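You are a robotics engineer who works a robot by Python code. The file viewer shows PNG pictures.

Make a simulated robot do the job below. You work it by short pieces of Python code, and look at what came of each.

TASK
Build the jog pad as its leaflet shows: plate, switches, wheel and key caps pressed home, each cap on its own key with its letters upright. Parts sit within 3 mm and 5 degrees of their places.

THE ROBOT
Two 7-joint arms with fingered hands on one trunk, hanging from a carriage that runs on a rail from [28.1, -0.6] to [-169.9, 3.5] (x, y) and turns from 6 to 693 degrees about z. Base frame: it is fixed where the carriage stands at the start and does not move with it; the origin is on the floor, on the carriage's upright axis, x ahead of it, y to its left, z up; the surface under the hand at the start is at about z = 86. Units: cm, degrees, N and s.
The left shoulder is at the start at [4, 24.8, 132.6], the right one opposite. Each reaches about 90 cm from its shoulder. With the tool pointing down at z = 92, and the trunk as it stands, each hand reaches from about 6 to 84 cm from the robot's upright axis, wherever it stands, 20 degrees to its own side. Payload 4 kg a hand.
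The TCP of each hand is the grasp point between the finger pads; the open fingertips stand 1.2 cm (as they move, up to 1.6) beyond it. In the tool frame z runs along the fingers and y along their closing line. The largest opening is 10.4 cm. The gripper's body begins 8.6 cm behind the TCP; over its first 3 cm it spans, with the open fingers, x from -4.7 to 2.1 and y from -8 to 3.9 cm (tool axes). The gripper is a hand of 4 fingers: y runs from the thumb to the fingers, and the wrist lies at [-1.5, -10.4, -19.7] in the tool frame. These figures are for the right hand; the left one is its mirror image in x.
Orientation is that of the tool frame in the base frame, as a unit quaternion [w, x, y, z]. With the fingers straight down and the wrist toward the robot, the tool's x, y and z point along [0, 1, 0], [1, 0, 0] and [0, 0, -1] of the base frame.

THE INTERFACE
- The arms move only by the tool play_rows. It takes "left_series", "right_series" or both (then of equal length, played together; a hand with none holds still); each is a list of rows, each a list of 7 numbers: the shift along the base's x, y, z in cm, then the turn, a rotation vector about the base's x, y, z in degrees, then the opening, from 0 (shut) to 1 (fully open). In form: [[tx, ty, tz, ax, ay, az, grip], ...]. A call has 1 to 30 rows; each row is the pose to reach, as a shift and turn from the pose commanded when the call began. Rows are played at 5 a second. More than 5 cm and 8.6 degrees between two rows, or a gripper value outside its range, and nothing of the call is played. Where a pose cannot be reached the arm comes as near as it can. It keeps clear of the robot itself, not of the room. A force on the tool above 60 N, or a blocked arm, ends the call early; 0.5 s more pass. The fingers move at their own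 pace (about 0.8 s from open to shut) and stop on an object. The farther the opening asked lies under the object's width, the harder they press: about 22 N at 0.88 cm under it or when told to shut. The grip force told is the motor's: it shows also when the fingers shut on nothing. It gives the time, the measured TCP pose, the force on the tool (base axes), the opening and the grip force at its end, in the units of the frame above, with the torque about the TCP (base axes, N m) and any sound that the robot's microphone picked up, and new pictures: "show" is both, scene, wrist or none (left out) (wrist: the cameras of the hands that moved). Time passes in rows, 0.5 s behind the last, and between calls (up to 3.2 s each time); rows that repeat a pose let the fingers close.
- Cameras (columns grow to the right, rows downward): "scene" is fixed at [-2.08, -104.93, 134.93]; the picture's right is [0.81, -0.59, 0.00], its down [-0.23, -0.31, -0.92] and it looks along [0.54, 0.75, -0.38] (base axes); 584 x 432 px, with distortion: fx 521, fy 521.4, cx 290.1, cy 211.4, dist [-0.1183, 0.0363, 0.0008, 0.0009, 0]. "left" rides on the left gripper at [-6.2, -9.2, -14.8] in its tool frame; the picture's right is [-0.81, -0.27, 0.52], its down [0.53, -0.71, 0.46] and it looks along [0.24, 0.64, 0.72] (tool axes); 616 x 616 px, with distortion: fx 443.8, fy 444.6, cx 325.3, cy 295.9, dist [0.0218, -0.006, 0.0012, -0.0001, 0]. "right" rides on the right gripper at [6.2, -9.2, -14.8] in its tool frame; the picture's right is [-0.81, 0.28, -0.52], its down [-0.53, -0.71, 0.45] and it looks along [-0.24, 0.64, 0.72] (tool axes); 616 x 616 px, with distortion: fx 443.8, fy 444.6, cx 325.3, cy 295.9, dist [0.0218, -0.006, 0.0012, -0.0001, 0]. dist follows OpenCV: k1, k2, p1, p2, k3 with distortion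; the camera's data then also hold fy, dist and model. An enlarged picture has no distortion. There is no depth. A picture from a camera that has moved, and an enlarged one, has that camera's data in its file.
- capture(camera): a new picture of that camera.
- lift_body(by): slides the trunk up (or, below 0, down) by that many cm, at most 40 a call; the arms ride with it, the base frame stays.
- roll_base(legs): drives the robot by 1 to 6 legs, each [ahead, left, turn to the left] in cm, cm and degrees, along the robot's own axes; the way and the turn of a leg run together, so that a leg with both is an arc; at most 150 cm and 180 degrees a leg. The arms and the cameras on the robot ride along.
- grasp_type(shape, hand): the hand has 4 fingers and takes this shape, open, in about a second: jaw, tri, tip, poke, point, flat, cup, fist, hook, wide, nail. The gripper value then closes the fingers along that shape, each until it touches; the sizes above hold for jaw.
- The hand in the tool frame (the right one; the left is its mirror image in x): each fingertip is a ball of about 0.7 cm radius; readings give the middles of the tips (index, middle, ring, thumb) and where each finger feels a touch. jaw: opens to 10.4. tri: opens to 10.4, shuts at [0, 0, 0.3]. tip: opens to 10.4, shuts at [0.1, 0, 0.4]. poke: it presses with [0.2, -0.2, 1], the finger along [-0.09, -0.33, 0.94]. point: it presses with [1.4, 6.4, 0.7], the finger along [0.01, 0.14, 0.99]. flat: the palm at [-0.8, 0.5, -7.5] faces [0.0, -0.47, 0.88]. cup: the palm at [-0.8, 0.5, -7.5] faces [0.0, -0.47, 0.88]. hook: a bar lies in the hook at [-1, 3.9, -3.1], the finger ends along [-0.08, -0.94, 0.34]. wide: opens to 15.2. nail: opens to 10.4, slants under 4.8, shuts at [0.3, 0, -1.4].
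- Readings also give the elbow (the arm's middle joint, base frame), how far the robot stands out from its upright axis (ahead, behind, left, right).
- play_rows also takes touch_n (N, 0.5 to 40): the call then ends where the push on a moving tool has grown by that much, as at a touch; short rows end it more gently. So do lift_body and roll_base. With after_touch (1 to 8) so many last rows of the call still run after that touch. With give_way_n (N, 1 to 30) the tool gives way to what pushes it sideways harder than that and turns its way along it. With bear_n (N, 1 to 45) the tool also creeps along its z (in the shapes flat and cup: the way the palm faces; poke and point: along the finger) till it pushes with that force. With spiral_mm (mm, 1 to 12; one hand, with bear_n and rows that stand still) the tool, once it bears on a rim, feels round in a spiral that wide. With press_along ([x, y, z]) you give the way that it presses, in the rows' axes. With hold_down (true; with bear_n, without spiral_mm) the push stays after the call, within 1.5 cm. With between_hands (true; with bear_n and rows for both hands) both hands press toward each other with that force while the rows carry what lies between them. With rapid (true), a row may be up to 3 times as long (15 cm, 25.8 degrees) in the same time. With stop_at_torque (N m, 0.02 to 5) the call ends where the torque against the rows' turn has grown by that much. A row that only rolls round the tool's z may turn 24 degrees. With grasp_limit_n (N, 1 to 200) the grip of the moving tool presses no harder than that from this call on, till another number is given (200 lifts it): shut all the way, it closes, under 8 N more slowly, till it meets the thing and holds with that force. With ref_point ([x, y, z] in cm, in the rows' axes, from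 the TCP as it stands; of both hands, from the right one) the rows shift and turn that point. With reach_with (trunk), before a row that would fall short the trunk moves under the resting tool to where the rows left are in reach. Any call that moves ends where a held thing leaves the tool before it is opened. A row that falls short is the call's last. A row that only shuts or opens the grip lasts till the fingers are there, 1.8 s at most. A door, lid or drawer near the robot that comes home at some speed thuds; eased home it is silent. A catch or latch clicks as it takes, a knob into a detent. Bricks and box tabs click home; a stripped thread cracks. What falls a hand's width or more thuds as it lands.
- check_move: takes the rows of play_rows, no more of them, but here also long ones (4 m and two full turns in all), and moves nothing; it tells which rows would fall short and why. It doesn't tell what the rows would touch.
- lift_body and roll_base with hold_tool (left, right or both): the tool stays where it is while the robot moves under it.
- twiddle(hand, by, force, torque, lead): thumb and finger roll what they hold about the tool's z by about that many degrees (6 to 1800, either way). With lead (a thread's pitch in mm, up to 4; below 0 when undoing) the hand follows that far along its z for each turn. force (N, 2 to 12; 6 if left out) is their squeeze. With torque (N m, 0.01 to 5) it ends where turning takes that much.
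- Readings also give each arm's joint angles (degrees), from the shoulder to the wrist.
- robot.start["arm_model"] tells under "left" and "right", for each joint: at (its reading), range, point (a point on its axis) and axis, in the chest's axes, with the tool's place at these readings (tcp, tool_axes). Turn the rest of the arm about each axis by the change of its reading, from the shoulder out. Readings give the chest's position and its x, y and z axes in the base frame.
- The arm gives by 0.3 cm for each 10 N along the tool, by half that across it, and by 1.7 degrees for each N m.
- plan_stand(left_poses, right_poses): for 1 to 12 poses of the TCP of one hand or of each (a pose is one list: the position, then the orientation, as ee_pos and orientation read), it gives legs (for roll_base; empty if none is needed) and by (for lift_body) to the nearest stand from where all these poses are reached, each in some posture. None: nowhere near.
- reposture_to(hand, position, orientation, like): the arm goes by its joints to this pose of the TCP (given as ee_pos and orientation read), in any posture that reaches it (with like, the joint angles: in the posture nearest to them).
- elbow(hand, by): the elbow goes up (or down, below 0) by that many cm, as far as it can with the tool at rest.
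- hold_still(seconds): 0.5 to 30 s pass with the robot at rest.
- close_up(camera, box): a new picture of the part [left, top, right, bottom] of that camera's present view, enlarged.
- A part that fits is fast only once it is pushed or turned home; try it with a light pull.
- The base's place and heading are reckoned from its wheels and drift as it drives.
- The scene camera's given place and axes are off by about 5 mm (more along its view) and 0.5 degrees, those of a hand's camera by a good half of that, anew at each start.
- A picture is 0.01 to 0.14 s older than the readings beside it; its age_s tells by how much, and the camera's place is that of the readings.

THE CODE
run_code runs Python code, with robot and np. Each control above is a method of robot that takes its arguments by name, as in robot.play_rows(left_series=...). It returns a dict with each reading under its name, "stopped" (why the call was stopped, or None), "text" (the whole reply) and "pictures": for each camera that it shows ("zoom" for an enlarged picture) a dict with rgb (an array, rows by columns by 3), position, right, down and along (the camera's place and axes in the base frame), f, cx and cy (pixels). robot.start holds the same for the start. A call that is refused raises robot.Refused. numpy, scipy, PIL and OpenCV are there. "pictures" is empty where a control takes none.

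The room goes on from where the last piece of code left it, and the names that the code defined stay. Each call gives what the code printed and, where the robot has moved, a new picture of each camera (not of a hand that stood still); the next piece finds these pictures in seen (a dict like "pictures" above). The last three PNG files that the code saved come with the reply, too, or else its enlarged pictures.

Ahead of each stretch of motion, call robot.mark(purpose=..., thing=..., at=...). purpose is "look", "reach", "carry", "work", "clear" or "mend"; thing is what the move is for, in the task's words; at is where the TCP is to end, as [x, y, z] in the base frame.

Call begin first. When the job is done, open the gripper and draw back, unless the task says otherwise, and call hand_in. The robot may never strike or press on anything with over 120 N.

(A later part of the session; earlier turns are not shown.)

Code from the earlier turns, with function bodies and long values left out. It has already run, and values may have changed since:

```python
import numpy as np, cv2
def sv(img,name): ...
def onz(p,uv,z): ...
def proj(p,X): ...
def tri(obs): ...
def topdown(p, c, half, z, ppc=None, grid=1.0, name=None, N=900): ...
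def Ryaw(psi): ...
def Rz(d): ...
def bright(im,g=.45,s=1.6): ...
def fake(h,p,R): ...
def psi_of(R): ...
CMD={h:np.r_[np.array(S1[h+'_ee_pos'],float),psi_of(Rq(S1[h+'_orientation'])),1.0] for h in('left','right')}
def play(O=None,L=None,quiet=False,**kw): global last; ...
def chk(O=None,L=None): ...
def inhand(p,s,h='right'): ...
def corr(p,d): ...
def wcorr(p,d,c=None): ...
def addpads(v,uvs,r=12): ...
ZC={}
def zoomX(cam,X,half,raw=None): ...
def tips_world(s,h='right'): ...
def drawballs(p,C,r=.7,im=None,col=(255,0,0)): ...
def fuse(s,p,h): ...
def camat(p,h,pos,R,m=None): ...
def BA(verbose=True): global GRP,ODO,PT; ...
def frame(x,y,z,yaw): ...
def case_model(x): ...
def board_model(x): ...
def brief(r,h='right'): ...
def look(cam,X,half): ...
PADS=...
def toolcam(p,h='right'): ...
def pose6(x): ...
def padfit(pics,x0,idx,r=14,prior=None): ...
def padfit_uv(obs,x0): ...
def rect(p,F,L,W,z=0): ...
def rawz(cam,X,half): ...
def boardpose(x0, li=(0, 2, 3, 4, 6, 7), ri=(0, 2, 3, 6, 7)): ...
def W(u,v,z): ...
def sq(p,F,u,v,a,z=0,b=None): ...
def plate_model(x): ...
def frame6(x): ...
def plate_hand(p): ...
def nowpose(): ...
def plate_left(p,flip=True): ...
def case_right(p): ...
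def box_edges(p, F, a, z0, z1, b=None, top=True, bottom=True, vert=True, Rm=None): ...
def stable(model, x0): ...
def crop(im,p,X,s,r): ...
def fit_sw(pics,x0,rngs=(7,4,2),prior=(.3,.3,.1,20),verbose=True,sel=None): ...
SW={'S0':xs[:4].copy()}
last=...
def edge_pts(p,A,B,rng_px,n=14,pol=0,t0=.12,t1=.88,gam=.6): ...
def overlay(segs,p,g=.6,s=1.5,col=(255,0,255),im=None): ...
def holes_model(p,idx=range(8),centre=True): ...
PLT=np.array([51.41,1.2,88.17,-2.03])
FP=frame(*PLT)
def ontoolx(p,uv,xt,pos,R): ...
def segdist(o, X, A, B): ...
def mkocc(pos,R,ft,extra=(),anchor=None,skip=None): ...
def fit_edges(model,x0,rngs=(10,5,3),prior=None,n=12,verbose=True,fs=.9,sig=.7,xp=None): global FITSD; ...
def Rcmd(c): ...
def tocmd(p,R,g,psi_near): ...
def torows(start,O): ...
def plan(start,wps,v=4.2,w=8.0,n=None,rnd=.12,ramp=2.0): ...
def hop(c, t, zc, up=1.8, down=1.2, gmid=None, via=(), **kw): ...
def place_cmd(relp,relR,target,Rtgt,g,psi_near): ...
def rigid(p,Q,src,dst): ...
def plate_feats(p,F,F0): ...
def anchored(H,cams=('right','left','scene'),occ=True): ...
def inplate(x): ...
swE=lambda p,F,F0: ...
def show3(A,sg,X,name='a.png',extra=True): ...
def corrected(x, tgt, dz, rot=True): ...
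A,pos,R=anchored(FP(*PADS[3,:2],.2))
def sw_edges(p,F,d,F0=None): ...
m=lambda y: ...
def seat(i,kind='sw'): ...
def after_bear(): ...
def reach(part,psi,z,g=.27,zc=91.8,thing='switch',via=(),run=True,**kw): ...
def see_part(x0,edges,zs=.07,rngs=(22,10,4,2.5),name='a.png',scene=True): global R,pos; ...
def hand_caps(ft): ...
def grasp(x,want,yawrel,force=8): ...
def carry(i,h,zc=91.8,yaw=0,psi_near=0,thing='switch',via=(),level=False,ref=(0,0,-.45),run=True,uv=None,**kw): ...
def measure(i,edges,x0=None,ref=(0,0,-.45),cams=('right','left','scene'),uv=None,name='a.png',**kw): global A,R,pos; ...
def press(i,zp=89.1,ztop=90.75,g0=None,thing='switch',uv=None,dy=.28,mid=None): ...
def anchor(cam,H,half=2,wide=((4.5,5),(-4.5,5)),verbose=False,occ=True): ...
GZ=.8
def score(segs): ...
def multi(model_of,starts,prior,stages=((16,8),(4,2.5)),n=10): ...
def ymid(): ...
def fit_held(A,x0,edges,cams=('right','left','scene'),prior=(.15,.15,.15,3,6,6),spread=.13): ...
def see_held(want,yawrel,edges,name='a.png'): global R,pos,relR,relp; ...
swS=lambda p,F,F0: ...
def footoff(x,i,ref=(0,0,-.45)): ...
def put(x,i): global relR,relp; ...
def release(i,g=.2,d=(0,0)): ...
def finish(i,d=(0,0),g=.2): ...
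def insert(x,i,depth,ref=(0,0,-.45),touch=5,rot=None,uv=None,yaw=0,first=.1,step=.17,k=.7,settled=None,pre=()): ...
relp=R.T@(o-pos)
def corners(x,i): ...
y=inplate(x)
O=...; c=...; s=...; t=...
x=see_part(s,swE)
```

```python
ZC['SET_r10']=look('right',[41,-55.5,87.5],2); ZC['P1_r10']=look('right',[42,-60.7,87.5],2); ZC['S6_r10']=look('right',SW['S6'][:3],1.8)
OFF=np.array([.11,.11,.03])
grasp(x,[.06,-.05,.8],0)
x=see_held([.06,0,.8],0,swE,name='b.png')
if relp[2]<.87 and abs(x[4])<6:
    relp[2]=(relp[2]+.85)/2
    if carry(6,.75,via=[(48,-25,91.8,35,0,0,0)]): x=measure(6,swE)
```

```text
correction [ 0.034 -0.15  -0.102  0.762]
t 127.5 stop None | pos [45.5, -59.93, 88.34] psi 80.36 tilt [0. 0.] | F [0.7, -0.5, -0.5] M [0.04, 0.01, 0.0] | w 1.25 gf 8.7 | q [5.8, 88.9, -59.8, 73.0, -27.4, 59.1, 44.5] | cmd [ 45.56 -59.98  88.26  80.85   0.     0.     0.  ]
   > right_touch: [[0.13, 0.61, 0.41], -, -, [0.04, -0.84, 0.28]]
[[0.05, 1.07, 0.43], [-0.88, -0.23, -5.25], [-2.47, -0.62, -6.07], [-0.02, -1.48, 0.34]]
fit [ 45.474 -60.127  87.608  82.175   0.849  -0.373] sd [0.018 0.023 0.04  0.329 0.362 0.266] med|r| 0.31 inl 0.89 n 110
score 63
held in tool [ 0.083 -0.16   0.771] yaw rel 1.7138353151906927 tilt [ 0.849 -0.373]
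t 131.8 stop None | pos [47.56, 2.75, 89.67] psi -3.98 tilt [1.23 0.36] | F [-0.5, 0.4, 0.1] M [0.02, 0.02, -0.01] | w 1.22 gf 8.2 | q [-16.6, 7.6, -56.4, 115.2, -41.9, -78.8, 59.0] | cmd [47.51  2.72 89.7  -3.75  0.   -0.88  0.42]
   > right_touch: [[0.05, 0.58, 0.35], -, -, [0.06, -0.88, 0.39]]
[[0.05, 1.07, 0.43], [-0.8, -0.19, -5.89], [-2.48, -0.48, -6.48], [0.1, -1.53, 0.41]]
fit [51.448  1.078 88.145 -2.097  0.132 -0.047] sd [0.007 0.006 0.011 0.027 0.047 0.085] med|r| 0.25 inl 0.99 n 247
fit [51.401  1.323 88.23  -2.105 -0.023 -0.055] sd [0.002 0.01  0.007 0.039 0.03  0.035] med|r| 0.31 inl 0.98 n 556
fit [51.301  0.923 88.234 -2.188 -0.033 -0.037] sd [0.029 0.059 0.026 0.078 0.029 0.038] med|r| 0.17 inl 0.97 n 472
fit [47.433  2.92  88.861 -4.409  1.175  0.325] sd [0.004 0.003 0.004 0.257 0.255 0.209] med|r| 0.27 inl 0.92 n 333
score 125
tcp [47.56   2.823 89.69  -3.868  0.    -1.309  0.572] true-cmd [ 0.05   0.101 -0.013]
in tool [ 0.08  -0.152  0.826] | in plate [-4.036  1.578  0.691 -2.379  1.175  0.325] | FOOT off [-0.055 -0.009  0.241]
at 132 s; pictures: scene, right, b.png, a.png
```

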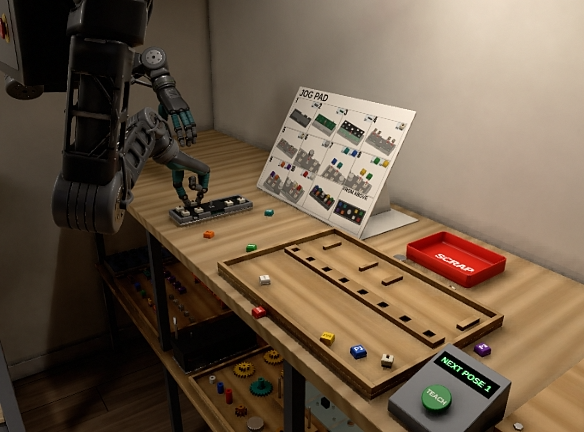

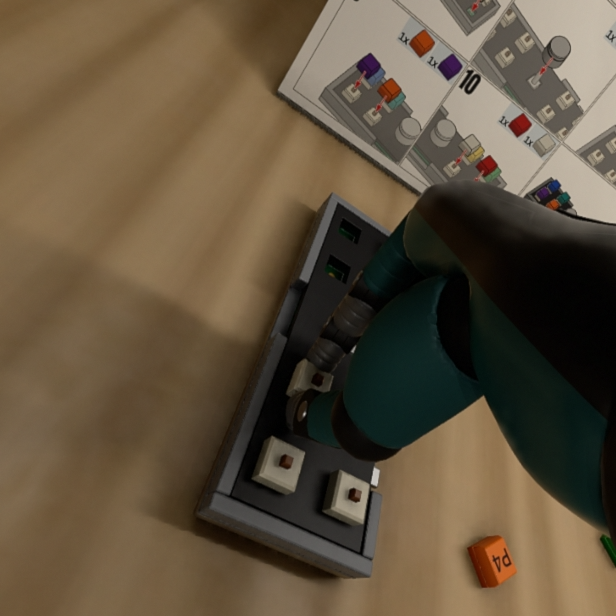

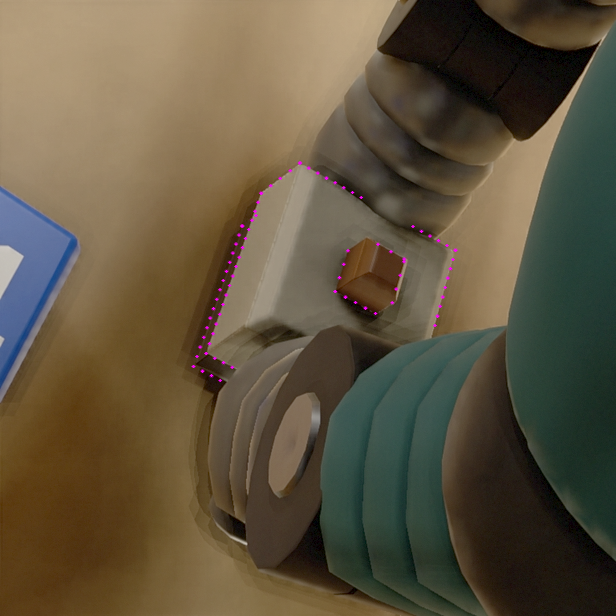

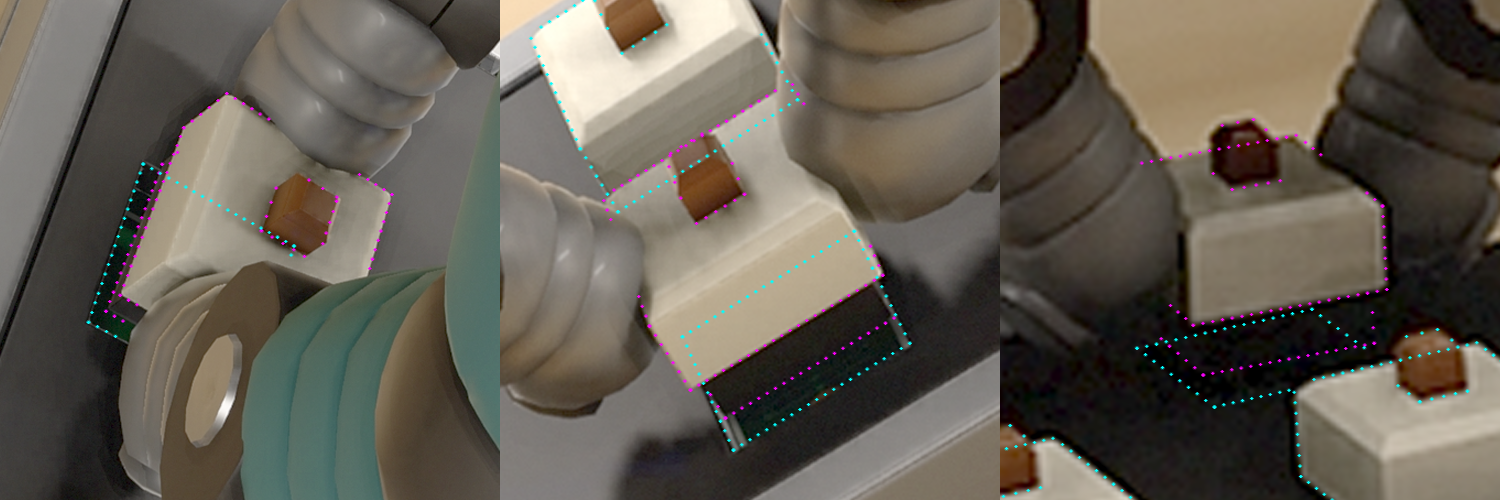

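```python
print(CMD, x)
res=put(x,6)
print(res)
```

```text
{'left': array([ 54.,  27.,  99., -85.,   1.,   0.,   0.]), 'right': array([47.51 ,  2.722, 89.702, -3.75 ,  0.   , -0.88 ,  0.424])} [47.433  2.92  88.861 -4.409  1.175  0.325]
shift [-0.009  0.021  0.003  2.391  0.    -1.171 -0.338]
t 133.0 stop None | pos [47.76, 2.95, 89.31] psi -1.62 tilt [ 1.94 -0.03] | F [0.4, 0.3, 0.9] M [-0.01, 0.02, -0.02] | w 1.13 gf 7.4 | q [-16.2, 8.6, -56.9, 114.9, -41.8, -77.3, 58.2] | cmd [47.5   2.74 89.24 -1.36  0.   -2.05  0.09]
   > right_touch: [[0.14, 0.58, 0.4], -, -, [0.11, -1.04, 0.52]]
[[0.14, 0.99, 0.4], [-0.8, -0.19, -5.89], [-2.48, -0.48, -6.48], [-0.05, -1.54, 0.3]]
fit [51.518  1.131 88.141 -2.157  0.205 -0.046] sd [0.008 0.006 0.012 0.032 0.05  0.084] med|r| 0.25 inl 0.99 n 229
fit [51.394  1.33  88.228 -2.116 -0.025 -0.055] sd [0.001 0.01  0.007 0.039 0.029 0.035] med|r| 0.31 inl 0.98 n 558
fit [51.299  0.921 88.235 -2.176 -0.037 -0.037] sd [0.029 0.058 0.026 0.078 0.029 0.038] med|r| 0.17 inl 0.96 n 475
fit [47.461  2.913 88.508 -0.243 -2.511  1.799] sd [0.004 0.003 0.004 0.301 0.259 0.24 ] med|r| 0.34 inl 0.90 n 332
score 120
tcp [47.58   2.836 89.349 -1.522  0.    -2.132  0.064] true-cmd [0.079 0.092 0.104]
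in tool [ 0.073 -0.152  0.835] | in plate [-4.007  1.572  0.338  1.787 -2.511  1.799] | FOOT off [ 0.002 -0.003 -0.111]
t 134.3 stop None | pos [47.81, 2.95, 89.32] psi -1.70 tilt [1.87 0.05] | F [0.6, -0.2, 1.5] M [0.02, 0.04, -0.03] | w 1.96 gf 0.1 | q [-16.2, 8.6, -56.8, 114.9, -41.7, -77.3, 58.1] | cmd [47.5   2.74 89.24 -1.36  0.2  -2.05  0.09]
   > right_touch: [-, -, -, [0.44, -2.17, 1.18]]
[[0.11, 1.58, 0.39], [-0.8, -0.19, -5.89], [-2.48, -0.48, -6.48], [-0.05, -1.9, 0.29]]
fit [51.557  1.175 88.207 -2.051  0.177 -0.017] sd [0.007 0.006 0.011 0.029 0.046 0.083] med|r| 0.29 inl 0.98 n 243
fit [51.372  1.326 88.224 -2.139 -0.015 -0.058] sd [0.002 0.01  0.007 0.039 0.03  0.035] med|r| 0.32 inl 0.98 n 526
fit [51.299  0.926 88.233 -2.161 -0.039 -0.034] sd [0.029 0.059 0.026 0.078 0.029 0.038] med|r| 0.19 inl 0.96 n 473
fit [47.478  2.933 88.169 -1.74   0.052  0.068] sd [0.005 0.004 0.004 0.283 0.3   0.294] med|r| 0.20 inl 0.96 n 287
score 124
tcp [47.625  2.838 89.358 -1.551  0.    -2.087  0.11 ] true-cmd [0.124 0.094 0.114]
in tool [ 0.089 -0.193  1.183] | in plate [-3.991  1.592 -0.001  0.29   0.052  0.068] | FOOT off [-0.002  0.003 -0.451]
t 136.2 stop None | pos [47.9, 3.09, 89.68] psi -1.62 tilt [1.3  0.14] | F [-2.5, 1.0, 16.5] M [-0.03, 0.14, -0.03] | w 0.0 gf 4.8 | q [-16.0, 7.7, -56.3, 115.3, -40.8, -77.9, 56.8] | cmd [47.63  2.83 89.04 -1.36  0.   -1.03  0.04]
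   > right_touch: [[0.1, -0.25, 0.74], -, -, [-0.17, -1.04, 0.94]]
   > heard: snap
[[0.2, 0.1, 0.3], [-0.81, -0.35, -5.12], [-2.5, -0.65, -5.88], [-0.19, -1.06, 0.35]]
snap True
True
at 136 s; pictures: scene, right, b.png, a.png
```

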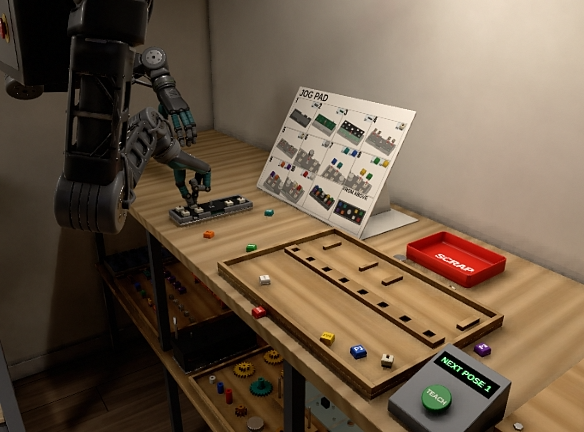

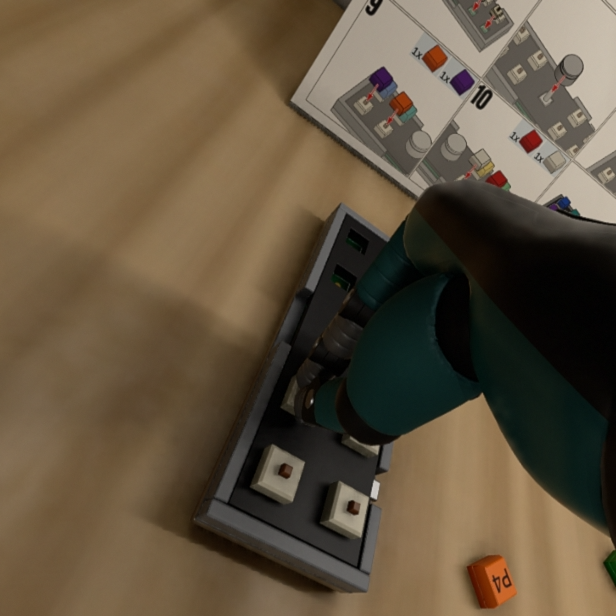

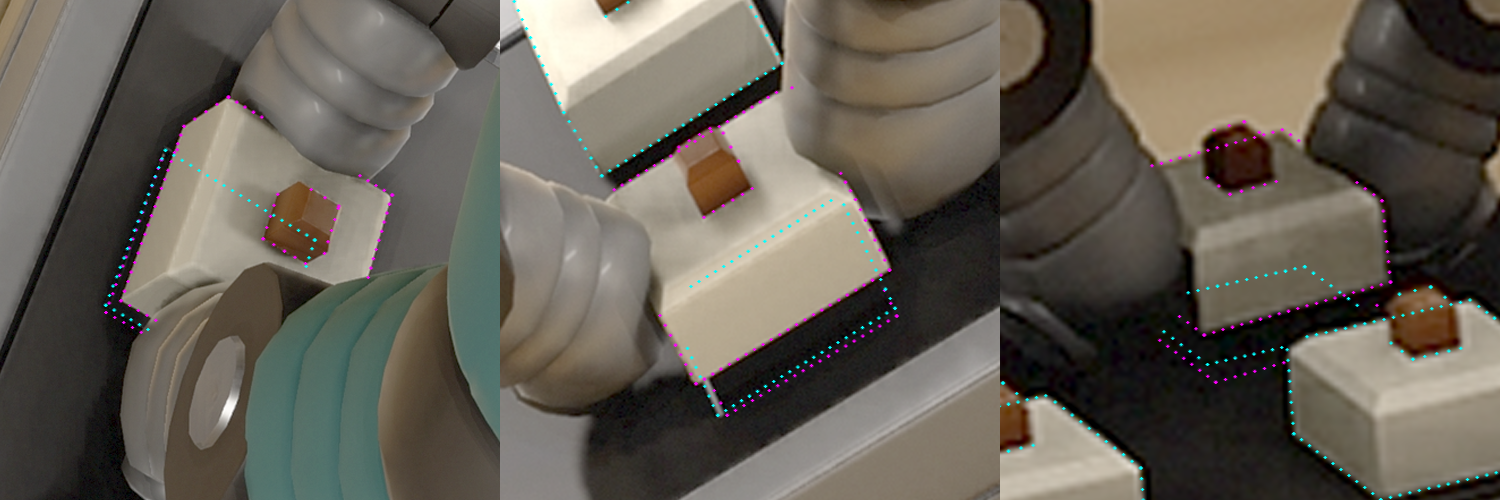

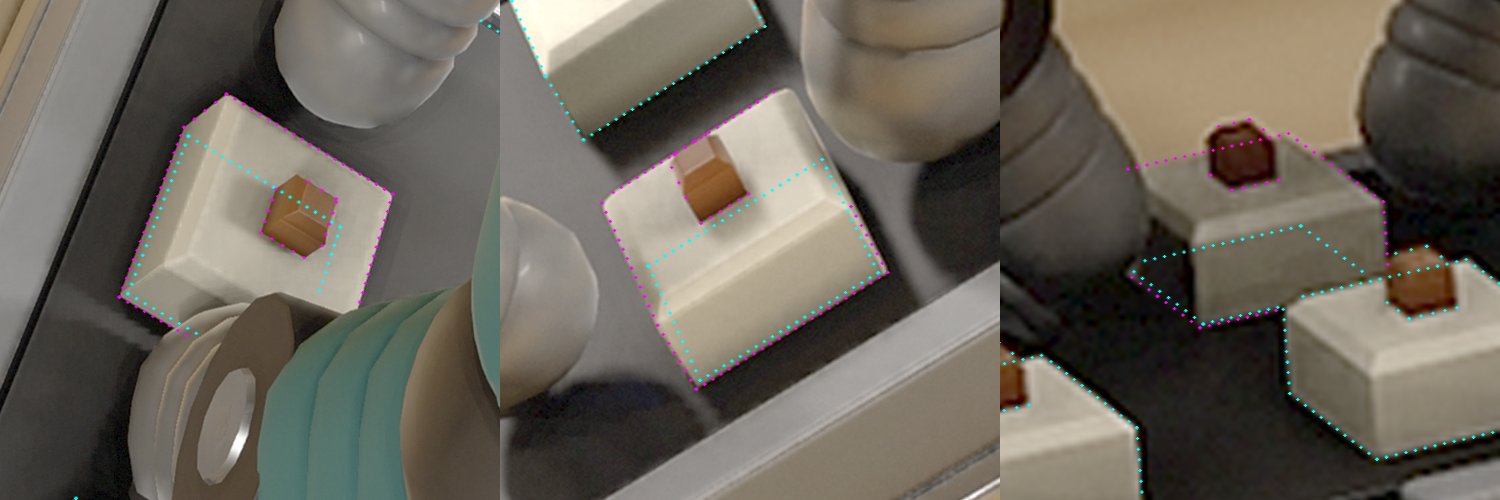

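```python
import inspect
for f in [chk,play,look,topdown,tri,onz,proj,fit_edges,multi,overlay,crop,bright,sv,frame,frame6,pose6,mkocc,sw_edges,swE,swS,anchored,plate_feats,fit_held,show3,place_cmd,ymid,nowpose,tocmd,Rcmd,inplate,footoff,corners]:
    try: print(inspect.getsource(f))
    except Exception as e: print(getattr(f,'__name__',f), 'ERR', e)
p=SW['S6']
ok=reach([p[0]-.08,p[1]-.05],34,87.53+.84,via=[[46,-25,91.8,10,.27,0,0]])
if ok: x=see_part([p[0],p[1],87.53,p[3]],swS)
```

```text
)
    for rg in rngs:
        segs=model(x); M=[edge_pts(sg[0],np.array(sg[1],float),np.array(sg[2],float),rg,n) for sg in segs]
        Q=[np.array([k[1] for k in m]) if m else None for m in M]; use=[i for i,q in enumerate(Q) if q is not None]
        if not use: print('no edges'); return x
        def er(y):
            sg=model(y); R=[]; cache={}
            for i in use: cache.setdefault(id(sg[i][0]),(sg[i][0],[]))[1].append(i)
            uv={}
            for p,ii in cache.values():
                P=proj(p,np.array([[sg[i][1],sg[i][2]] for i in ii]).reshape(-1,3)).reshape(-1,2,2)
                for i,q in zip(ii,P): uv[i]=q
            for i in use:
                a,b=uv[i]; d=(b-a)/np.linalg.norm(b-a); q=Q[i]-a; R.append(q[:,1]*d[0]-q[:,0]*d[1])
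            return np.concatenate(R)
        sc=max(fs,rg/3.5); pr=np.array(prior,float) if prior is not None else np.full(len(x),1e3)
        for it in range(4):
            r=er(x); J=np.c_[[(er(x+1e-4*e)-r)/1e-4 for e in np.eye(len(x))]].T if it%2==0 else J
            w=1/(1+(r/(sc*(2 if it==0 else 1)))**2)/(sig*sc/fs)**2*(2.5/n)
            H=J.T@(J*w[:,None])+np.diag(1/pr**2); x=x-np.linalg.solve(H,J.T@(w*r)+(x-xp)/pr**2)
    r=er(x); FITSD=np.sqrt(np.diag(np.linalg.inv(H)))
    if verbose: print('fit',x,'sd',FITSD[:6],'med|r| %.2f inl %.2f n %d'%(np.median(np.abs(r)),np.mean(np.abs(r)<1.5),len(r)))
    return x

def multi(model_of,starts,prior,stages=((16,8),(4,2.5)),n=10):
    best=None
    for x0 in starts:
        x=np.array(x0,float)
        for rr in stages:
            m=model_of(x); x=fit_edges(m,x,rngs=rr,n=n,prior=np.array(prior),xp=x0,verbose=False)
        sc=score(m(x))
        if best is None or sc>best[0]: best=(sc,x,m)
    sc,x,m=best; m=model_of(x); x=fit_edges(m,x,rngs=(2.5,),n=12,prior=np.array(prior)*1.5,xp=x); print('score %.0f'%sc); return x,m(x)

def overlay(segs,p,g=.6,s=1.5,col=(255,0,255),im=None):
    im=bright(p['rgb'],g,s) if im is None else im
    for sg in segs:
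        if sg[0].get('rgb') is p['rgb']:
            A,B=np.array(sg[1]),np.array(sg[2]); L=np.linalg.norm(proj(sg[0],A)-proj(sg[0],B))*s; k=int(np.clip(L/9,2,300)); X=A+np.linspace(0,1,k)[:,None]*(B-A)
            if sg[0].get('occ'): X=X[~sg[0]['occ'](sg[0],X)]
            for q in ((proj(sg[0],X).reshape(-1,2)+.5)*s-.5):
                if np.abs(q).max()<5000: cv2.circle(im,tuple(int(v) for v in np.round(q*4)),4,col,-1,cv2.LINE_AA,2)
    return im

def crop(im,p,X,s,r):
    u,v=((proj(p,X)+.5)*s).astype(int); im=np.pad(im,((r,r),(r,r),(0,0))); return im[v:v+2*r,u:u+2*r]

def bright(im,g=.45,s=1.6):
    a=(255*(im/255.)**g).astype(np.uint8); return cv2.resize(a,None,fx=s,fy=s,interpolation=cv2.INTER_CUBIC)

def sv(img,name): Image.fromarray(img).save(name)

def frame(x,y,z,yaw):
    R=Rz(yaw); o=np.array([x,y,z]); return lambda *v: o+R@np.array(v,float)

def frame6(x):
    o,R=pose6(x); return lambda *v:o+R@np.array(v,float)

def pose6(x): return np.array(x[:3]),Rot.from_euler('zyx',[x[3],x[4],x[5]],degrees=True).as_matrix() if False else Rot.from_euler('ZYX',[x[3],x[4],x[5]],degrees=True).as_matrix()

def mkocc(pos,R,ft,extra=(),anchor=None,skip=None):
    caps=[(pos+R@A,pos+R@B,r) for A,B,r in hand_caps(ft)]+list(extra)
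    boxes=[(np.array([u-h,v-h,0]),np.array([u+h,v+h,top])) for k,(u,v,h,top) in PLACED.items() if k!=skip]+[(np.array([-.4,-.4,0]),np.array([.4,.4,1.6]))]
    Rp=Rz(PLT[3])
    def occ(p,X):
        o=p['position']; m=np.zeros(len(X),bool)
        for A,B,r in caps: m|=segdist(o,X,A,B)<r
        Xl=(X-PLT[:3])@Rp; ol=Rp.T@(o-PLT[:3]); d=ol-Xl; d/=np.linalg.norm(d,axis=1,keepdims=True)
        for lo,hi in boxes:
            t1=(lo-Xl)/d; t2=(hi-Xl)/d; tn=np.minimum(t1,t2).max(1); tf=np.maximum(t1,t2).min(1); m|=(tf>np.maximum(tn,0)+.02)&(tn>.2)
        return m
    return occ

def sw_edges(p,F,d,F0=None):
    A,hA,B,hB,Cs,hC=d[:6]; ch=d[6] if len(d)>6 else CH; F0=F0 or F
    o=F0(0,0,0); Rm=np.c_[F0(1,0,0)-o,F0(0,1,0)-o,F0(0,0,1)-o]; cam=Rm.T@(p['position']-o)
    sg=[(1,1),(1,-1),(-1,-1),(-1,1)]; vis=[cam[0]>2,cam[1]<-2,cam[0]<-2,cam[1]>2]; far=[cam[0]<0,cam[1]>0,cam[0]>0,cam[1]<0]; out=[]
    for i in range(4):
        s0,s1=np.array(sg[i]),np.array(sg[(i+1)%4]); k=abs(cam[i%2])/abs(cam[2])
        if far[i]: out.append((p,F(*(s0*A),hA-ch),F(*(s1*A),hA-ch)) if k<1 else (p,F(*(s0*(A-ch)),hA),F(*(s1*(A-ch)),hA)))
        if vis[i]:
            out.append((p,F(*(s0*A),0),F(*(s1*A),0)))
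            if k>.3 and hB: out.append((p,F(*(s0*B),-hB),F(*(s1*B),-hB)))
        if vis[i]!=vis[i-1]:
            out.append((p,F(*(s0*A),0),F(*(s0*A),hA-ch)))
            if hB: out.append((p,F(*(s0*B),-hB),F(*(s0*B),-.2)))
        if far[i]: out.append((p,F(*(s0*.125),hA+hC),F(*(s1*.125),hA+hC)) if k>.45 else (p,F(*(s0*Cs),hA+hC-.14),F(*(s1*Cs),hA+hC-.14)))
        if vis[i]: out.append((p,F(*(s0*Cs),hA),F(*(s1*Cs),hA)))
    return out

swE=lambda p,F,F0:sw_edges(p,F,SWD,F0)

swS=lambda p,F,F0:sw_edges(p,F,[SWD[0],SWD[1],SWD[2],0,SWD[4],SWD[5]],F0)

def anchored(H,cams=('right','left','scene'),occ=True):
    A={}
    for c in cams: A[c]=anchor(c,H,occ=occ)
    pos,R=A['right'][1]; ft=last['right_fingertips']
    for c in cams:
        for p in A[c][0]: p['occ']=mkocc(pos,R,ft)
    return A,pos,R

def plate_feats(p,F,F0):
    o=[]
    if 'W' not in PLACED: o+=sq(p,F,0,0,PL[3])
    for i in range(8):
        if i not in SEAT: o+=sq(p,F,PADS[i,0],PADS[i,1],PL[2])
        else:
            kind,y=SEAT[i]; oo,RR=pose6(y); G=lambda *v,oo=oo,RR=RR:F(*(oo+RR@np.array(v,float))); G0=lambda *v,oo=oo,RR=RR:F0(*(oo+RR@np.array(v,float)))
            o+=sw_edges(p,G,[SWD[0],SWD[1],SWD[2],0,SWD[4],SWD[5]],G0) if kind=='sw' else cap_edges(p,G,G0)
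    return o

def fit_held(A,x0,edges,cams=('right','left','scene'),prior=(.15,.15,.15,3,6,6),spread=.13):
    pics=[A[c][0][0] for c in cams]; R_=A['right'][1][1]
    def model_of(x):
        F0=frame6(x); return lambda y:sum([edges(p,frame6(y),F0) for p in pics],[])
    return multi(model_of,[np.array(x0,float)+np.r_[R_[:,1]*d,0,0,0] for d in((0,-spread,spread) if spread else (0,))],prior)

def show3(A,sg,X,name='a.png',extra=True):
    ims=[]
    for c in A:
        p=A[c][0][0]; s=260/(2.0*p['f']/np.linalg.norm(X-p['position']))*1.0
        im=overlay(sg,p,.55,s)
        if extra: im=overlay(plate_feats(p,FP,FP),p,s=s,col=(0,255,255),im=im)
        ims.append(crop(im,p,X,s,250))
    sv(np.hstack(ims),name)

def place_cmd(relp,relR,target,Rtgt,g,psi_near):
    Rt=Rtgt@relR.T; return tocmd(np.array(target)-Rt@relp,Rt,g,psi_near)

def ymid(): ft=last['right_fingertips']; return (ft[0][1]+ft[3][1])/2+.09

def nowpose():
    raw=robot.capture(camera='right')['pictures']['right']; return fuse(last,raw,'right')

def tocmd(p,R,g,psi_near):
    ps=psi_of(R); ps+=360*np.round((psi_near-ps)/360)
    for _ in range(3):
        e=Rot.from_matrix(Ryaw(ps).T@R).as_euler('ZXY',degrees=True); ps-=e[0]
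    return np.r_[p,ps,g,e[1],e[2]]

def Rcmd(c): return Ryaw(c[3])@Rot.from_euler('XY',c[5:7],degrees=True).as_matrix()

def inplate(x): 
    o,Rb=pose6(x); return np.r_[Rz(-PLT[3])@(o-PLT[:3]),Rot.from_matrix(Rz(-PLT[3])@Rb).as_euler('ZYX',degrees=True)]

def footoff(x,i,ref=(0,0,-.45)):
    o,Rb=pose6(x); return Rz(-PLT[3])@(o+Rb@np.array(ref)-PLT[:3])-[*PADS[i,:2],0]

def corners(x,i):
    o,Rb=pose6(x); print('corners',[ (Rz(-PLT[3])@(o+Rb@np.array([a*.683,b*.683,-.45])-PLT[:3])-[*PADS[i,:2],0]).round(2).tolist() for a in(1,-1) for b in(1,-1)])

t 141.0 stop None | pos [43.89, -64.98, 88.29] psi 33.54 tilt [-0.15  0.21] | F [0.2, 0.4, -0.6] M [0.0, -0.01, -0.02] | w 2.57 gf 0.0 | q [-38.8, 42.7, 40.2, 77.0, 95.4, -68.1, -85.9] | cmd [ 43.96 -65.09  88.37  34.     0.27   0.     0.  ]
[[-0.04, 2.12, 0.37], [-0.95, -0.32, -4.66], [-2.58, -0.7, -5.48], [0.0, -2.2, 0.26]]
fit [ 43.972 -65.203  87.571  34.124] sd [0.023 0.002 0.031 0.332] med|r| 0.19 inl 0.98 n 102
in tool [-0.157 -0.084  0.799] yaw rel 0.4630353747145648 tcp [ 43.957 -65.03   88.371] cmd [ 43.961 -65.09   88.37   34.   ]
at 141 s; pictures: scene, right, a.png
```

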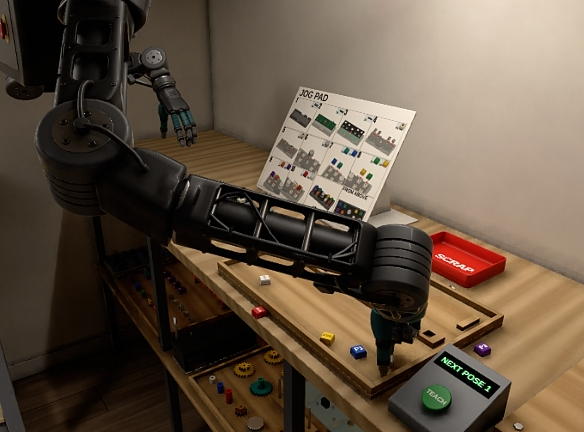

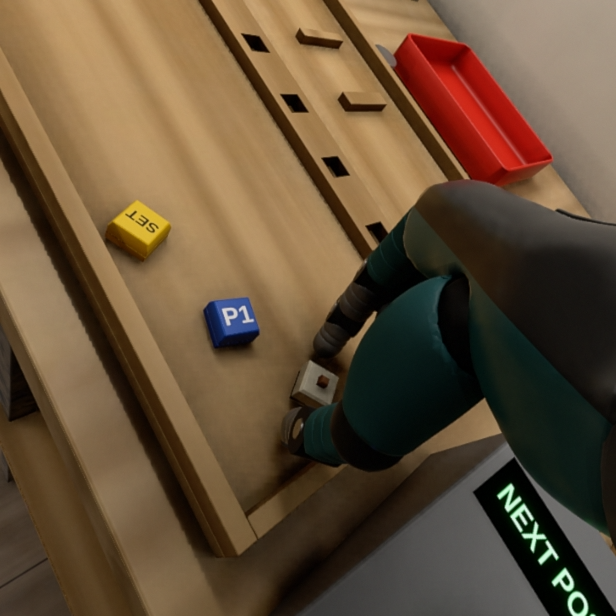

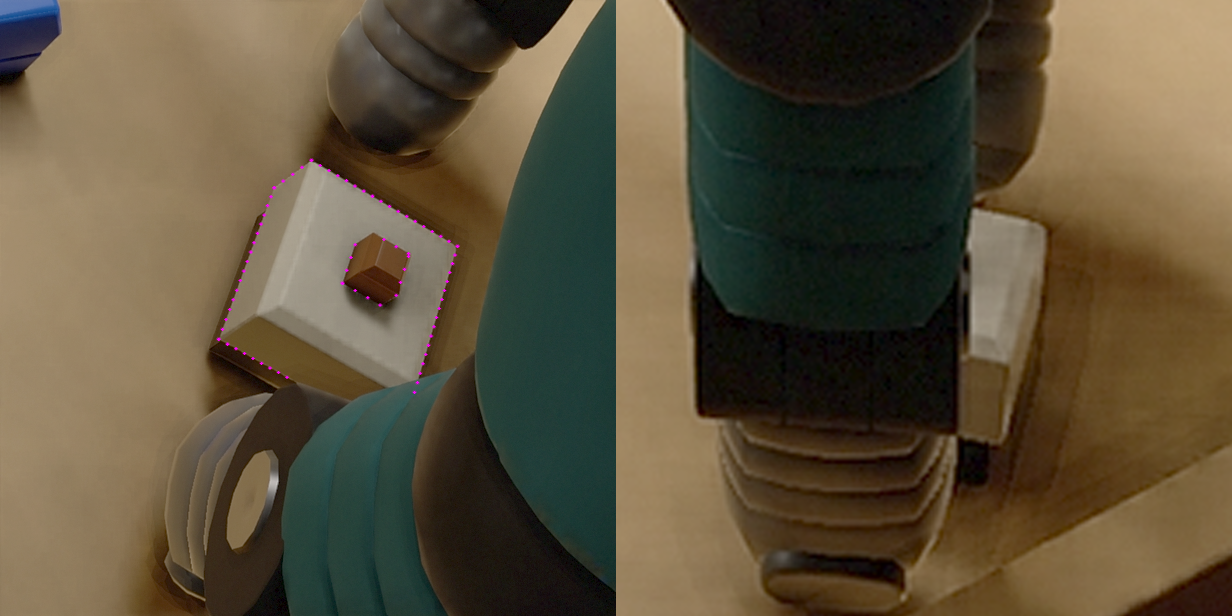

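```python
ZC['P1_r11']=look('right',np.array([42.1,-60.7,87.6]),2); ZC['SET_r11']=look('right',np.array([41,-55.6,87.6]),2)
grasp(x,[.06,-.05,.8],0)
x=see_held([.06,-.05,.8],0,swS)
sv(np.hstack([bright(ZC[k]['rgb'],.6,1) for k in('P1_r11','SET_r11')]),'b.png')
```

```text
correction [ 0.092 -0.199 -0.     0.463]
t 142.5 stop None | pos [44.13, -65.27, 88.34] psi 34.21 tilt [-0.15  0.21] | F [0.0, 0.0, 1.0] M [0.0, -0.01, -0.04] | w 1.06 gf 8.3 | q [-38.1, 43.2, 39.9, 76.1, 95.6, -68.5, -86.5] | cmd [ 44.05 -65.29  88.37  34.46   0.     0.     0.  ]
   > right_touch: [[0.09, 0.71, 0.37], -, -, [-0.02, -0.95, 0.36]]
[[0.18, 1.09, 0.38], [-0.94, -0.44, -5.13], [-2.58, -0.74, -5.91], [-0.01, -1.44, 0.32]]
fit [ 43.866 -65.105  87.708  37.003   1.236   0.941] sd [0.029 0.005 0.038 0.423 0.466 0.406] med|r| 0.29 inl 0.99 n 88
score 52
held in tool [ 0.247 -0.125  0.714] yaw rel 2.8020498756148413 tilt [1.236 0.941]
at 142 s; pictures: scene, right, a.png, b.png
```

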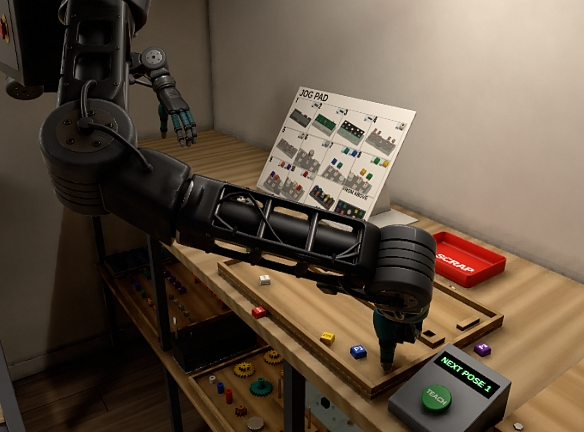

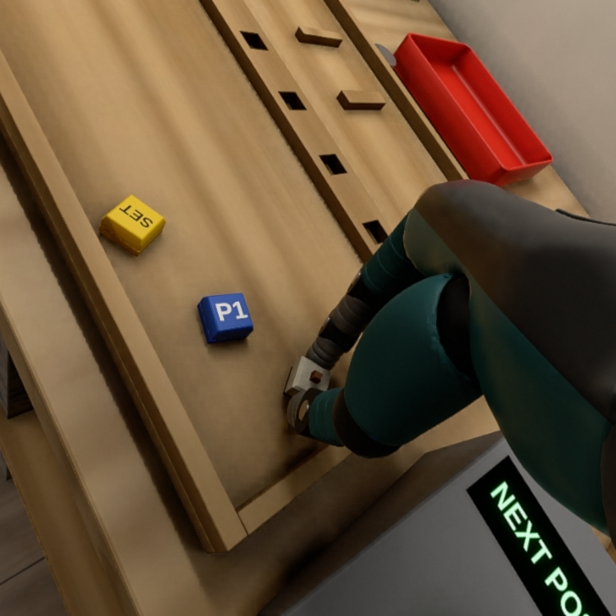

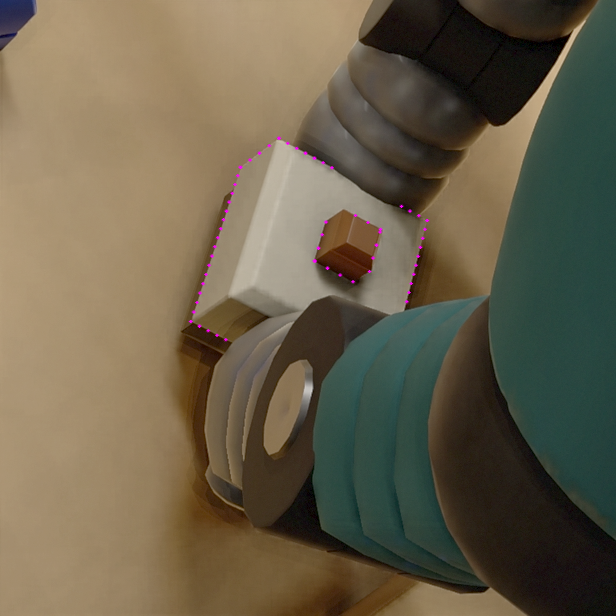

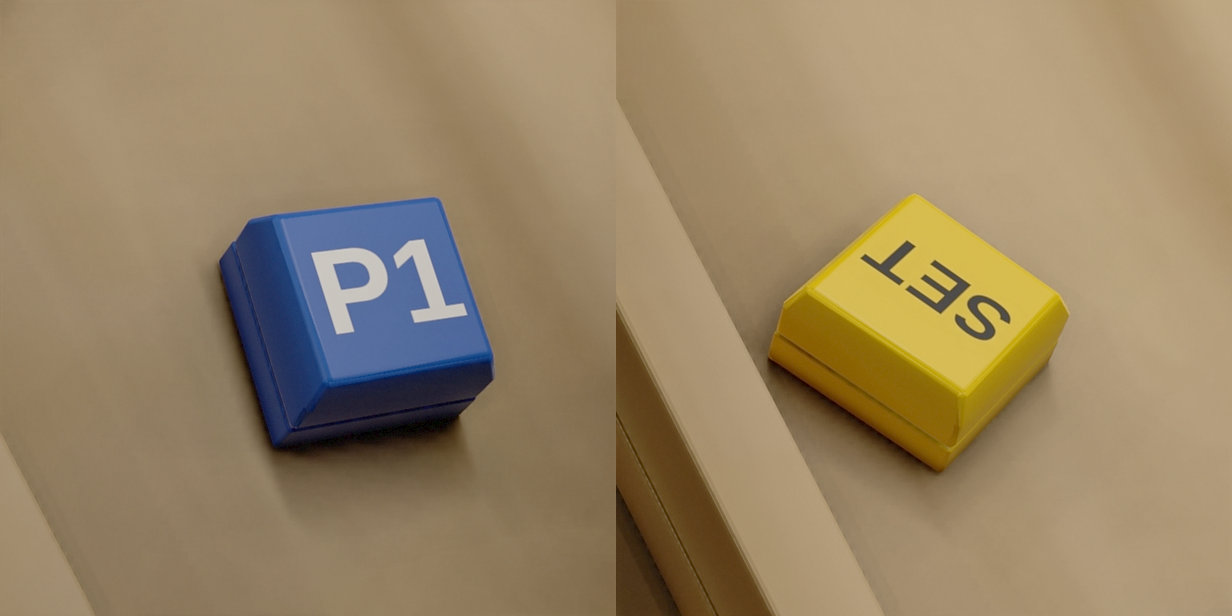

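```python
relp=relp+np.array([-.05,.0,.06])
if carry(5,.75,via=[[48,-25,91.8,10,0,0,0]],psi_near=0): x=measure(5,swE)
```

```text
t 147.2 stop None | pos [55.44, 2.4, 89.68] psi -5.26 tilt [ 1.18 -0.78] | F [0.1, -0.1, -0.3] M [0.0, -0.01, 0.07] | w 1.08 gf 8.2 | q [-3.1, 6.5, -54.4, 108.4, -31.9, -81.9, 58.9] | cmd [55.43  2.34 89.67 -4.81  0.   -1.32 -0.6 ]
   > right_touch: [[0.13, 0.74, 0.41], -, -, [0.03, -0.9, 0.3]]
[[0.18, 1.09, 0.38], [-0.86, -0.22, -5.92], [-2.44, -0.44, -6.47], [0.14, -1.4, 0.32]]
fit [51.427  1.127 88.144 -2.01   0.029  0.014] sd [0.006 0.009 0.019 0.059 0.09  0.096] med|r| 0.35 inl 0.92 n 156
fit [51.408  1.32  88.223 -2.106 -0.001 -0.042] sd [0.002 0.011 0.008 0.042 0.031 0.035] med|r| 0.34 inl 0.97 n 516
fit [51.295  0.911 88.24  -2.19  -0.038 -0.031] sd [0.029 0.057 0.025 0.077 0.03  0.038] med|r| 0.15 inl 0.98 n 517
fit [55.397  2.728 88.912 -4.198  1.083 -0.43 ] sd [0.004 0.003 0.005 0.335 0.285 0.222] med|r| 0.61 inl 0.93 n 347
score 127
tcp [55.44   2.447 89.758 -5.216  0.    -1.267 -0.671] true-cmd [0.006 0.106 0.089]
in tool [ 0.286 -0.087  0.841] | in plate [ 3.931  1.668  0.742 -2.168  1.083 -0.43 ] | FOOT off [-0.068  0.075  0.292]
at 147 s; pictures: scene, right, a.png
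```

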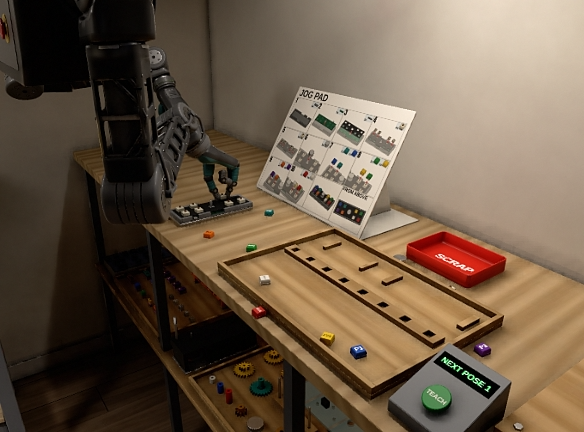

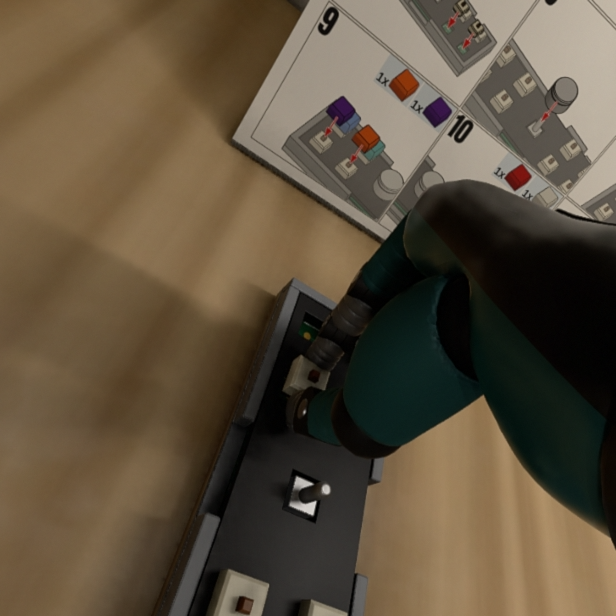

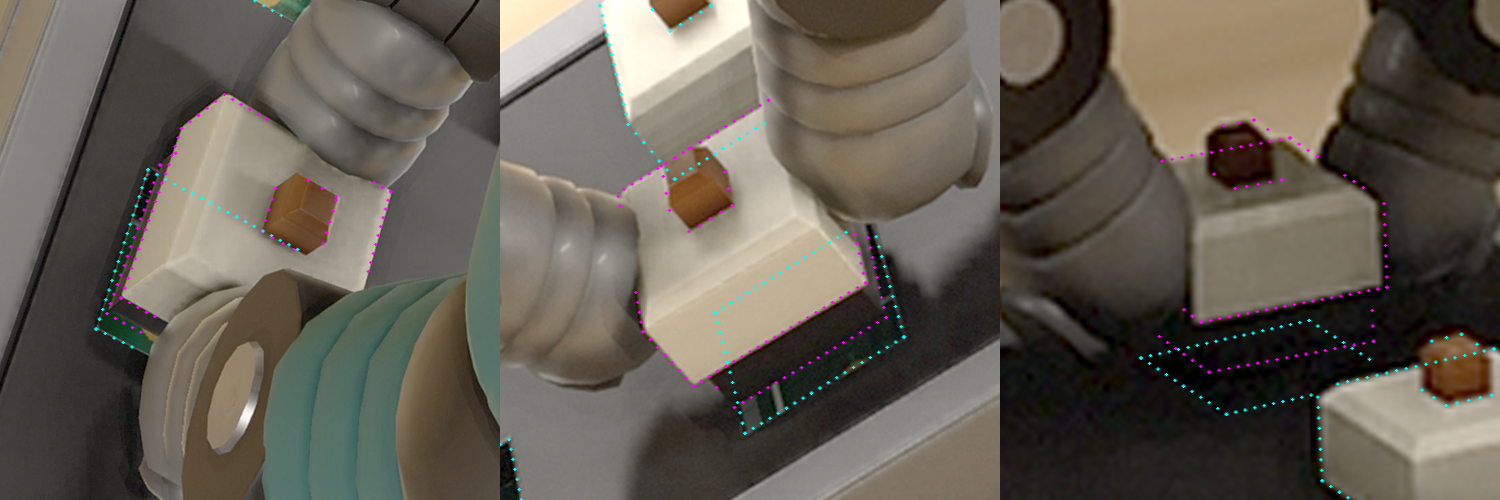

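```python
x1=measure(5,swE,x0=x,spread=0,name='b.png')
for cams in (('left','scene'),('right','left'),('right','scene')):
    xx,sg=fit_held(A,x1,swE,cams,spread=0); print(cams,inplate(xx),footoff(xx,5))
```

```text
fit [51.427  1.126 88.145 -2.007  0.031  0.011] sd [0.006 0.009 0.019 0.059 0.09  0.096] med|r| 0.34 inl 0.93 n 156
fit [51.408  1.321 88.223 -2.105 -0.002 -0.042] sd [0.002 0.011 0.008 0.042 0.031 0.035] med|r| 0.34 inl 0.97 n 516
fit [51.294  0.911 88.24  -2.186 -0.037 -0.031] sd [0.029 0.057 0.025 0.077 0.03  0.038] med|r| 0.15 inl 0.98 n 516
fit [55.398  2.729 88.912 -4.229  1.058 -0.424] sd [0.004 0.003 0.005 0.332 0.286 0.222] med|r| 0.59 inl 0.93 n 345
score 126
tcp [55.441  2.447 89.758 -5.219  0.    -1.268 -0.668] true-cmd [0.006 0.106 0.089]
in tool [ 0.287 -0.087  0.84 ] | in plate [ 3.931  1.669  0.742 -2.199  1.058 -0.424] | FOOT off [-0.067  0.076  0.292]
fit [55.387  2.735 88.91  -4.458  0.254 -0.402] sd [0.006 0.012 0.006 0.735 0.429 0.578] med|r| 0.24 inl 0.95 n 239
score 75
('left', 'scene') [ 3.92   1.675  0.74  -2.428  0.254 -0.402] [-0.072  0.081  0.29 ]
fit [55.4    2.728 88.912 -4.105  1.005 -0.427] sd [0.005 0.004 0.006 0.342 0.296 0.232] med|r| 0.52 inl 0.90 n 229
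score 110
('right', 'left') [ 3.934  1.668  0.742 -2.075  1.005 -0.427] [-0.064  0.075  0.292]
fit [55.413  2.728 88.917 -4.289  0.217 -0.407] sd [0.007 0.004 0.008 0.321 0.337 0.227] med|r| 0.39 inl 0.92 n 226
score 80
('right', 'scene') [ 3.947  1.669  0.747 -2.259  0.217 -0.407] [-0.045  0.076  0.297]
at 147 s; pictures: b.png
```

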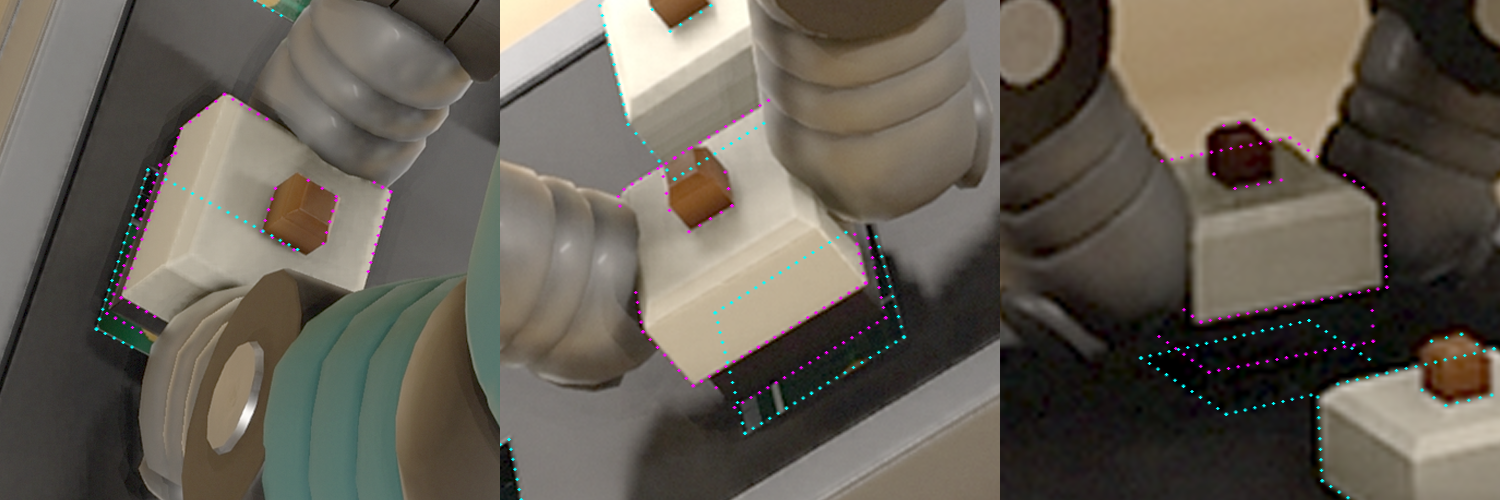

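```python
x=x1.copy(); x[4]=.5
res=put(x,5); print(res)
```

```text
shift [-0.014 -0.081 -0.002  2.185  0.    -0.496  0.429]
t 148.8 stop stopped in row 5 (right hand): the force on the tool changed by as much as was asked; the commanded pose now lies on the row's line, as far along as the tool got | pos [55.52, 2.4, 89.41] psi -3.24 tilt [ 2.02 -0.3 ] | F [0.6, -0.1, 0.9] M [-0.03, 0.05, 0.01] | w 1.08 gf 7.7 | q [-3.2, 7.8, -54.6, 108.6, -31.3, -79.5, 58.4] | cmd [55.42  2.26 89.16 -2.63  0.   -1.82 -0.18]
   > right_touch: [[0.15, 0.75, 0.37], -, -, [0.1, -1.0, 0.39]]
   > stopped in row 5 (right hand): the force on the tool changed by as much as was asked; the commanded pose now lies on the row's line, as far along as the tool got
[[0.18, 1.09, 0.38], [-0.86, -0.22, -5.92], [-2.44, -0.44, -6.47], [0.14, -1.4, 0.32]]
fit [51.397  1.174 88.201 -2.079  0.031  0.009] sd [0.007 0.009 0.019 0.057 0.09  0.096] med|r| 0.36 inl 0.95 n 150
fit [51.405  1.32  88.222 -2.115 -0.    -0.04 ] sd [0.002 0.011 0.008 0.042 0.031 0.035] med|r| 0.34 inl 0.98 n 514
fit [51.295  0.913 88.24  -2.185 -0.035 -0.03 ] sd [0.029 0.058 0.025 0.077 0.03  0.038] med|r| 0.15 inl 0.98 n 515
fit [55.415  2.684 88.541 -2.069  0.11   0.432] sd [0.005 0.003 0.005 0.311 0.289 0.222] med|r| 0.31 inl 0.94 n 331
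score 127
tcp [55.459  2.391 89.37  -3.168  0.    -2.023 -0.174] true-cmd [ 0.038  0.131 -0.089]
in tool [ 0.293 -0.089  0.826] | in plate [ 3.95   1.625  0.371 -0.039  0.11   0.432] | FOOT off [-0.041  0.038 -0.079]
t 150.0 stop None | pos [55.53, 2.41, 89.41] psi -3.24 tilt [ 2.02 -0.3 ] | F [-0.3, -0.7, 0.5] M [0.01, 0.0, 0.01] | w 2.11 gf 0.0 | q [-3.2, 7.8, -54.6, 108.6, -31.3, -79.5, 58.4] | cmd [55.45  2.24 89.46 -2.63  0.2  -1.82 -0.18]
   > right_touch: [-, -, -, [0.55, -2.2, 1.19]]
[[0.07, 1.52, 0.42], [-0.86, -0.22, -5.92], [-2.44, -0.44, -6.47], [0.17, -1.9, 0.29]]
fit [51.397  1.172 88.194 -2.068  0.035  0.01 ] sd [0.007 0.009 0.02  0.058 0.091 0.096] med|r| 0.35 inl 0.95 n 147
fit [51.399  1.32  88.223 -2.101  0.005 -0.037] sd [0.002 0.011 0.008 0.041 0.03  0.035] med|r| 0.35 inl 0.97 n 525
fit [51.292  0.906 88.243 -2.192 -0.041 -0.026] sd [0.029 0.058 0.025 0.077 0.03  0.038] med|r| 0.15 inl 0.97 n 513
fit [55.455  2.645 88.178 -1.909  0.425  0.162] sd [0.005 0.004 0.005 0.295 0.319 0.305] med|r| 0.32 inl 0.97 n 313
score 130
tcp [55.473  2.401 89.374 -3.183  0.    -2.042 -0.171] true-cmd [ 0.027  0.164 -0.085]
in tool [ 0.246 -0.074  1.194] | in plate [3.991 1.588 0.008 0.121 0.425 0.162] | FOOT off [-0.002 -0.001 -0.442]
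t 151.9 stop None | pos [55.89, 2.81, 89.84] psi -3.08 tilt [1.05 0.05] | F [-3.4, -0.2, 16.5] M [-0.03, 0.15, -0.07] | w 0.03 gf 5.3 | q [-2.7, 6.7, -53.8, 108.3, -30.0, -80.1, 57.0] | cmd [55.71  2.47 89.14 -2.63  0.   -0.91 -0.09]
   > right_touch: [[0.12, -0.22, 0.55], -, -, [-0.46, -1.02, 0.9]]
   > heard: snap
[[0.32, -0.25, 0.17], [-0.73, -0.3, -5.2], [-2.56, -0.71, -5.85], [-0.28, -1.09, 0.31]]
snap True
True
at 152 s; pictures: scene, right, b.png, a.png
```

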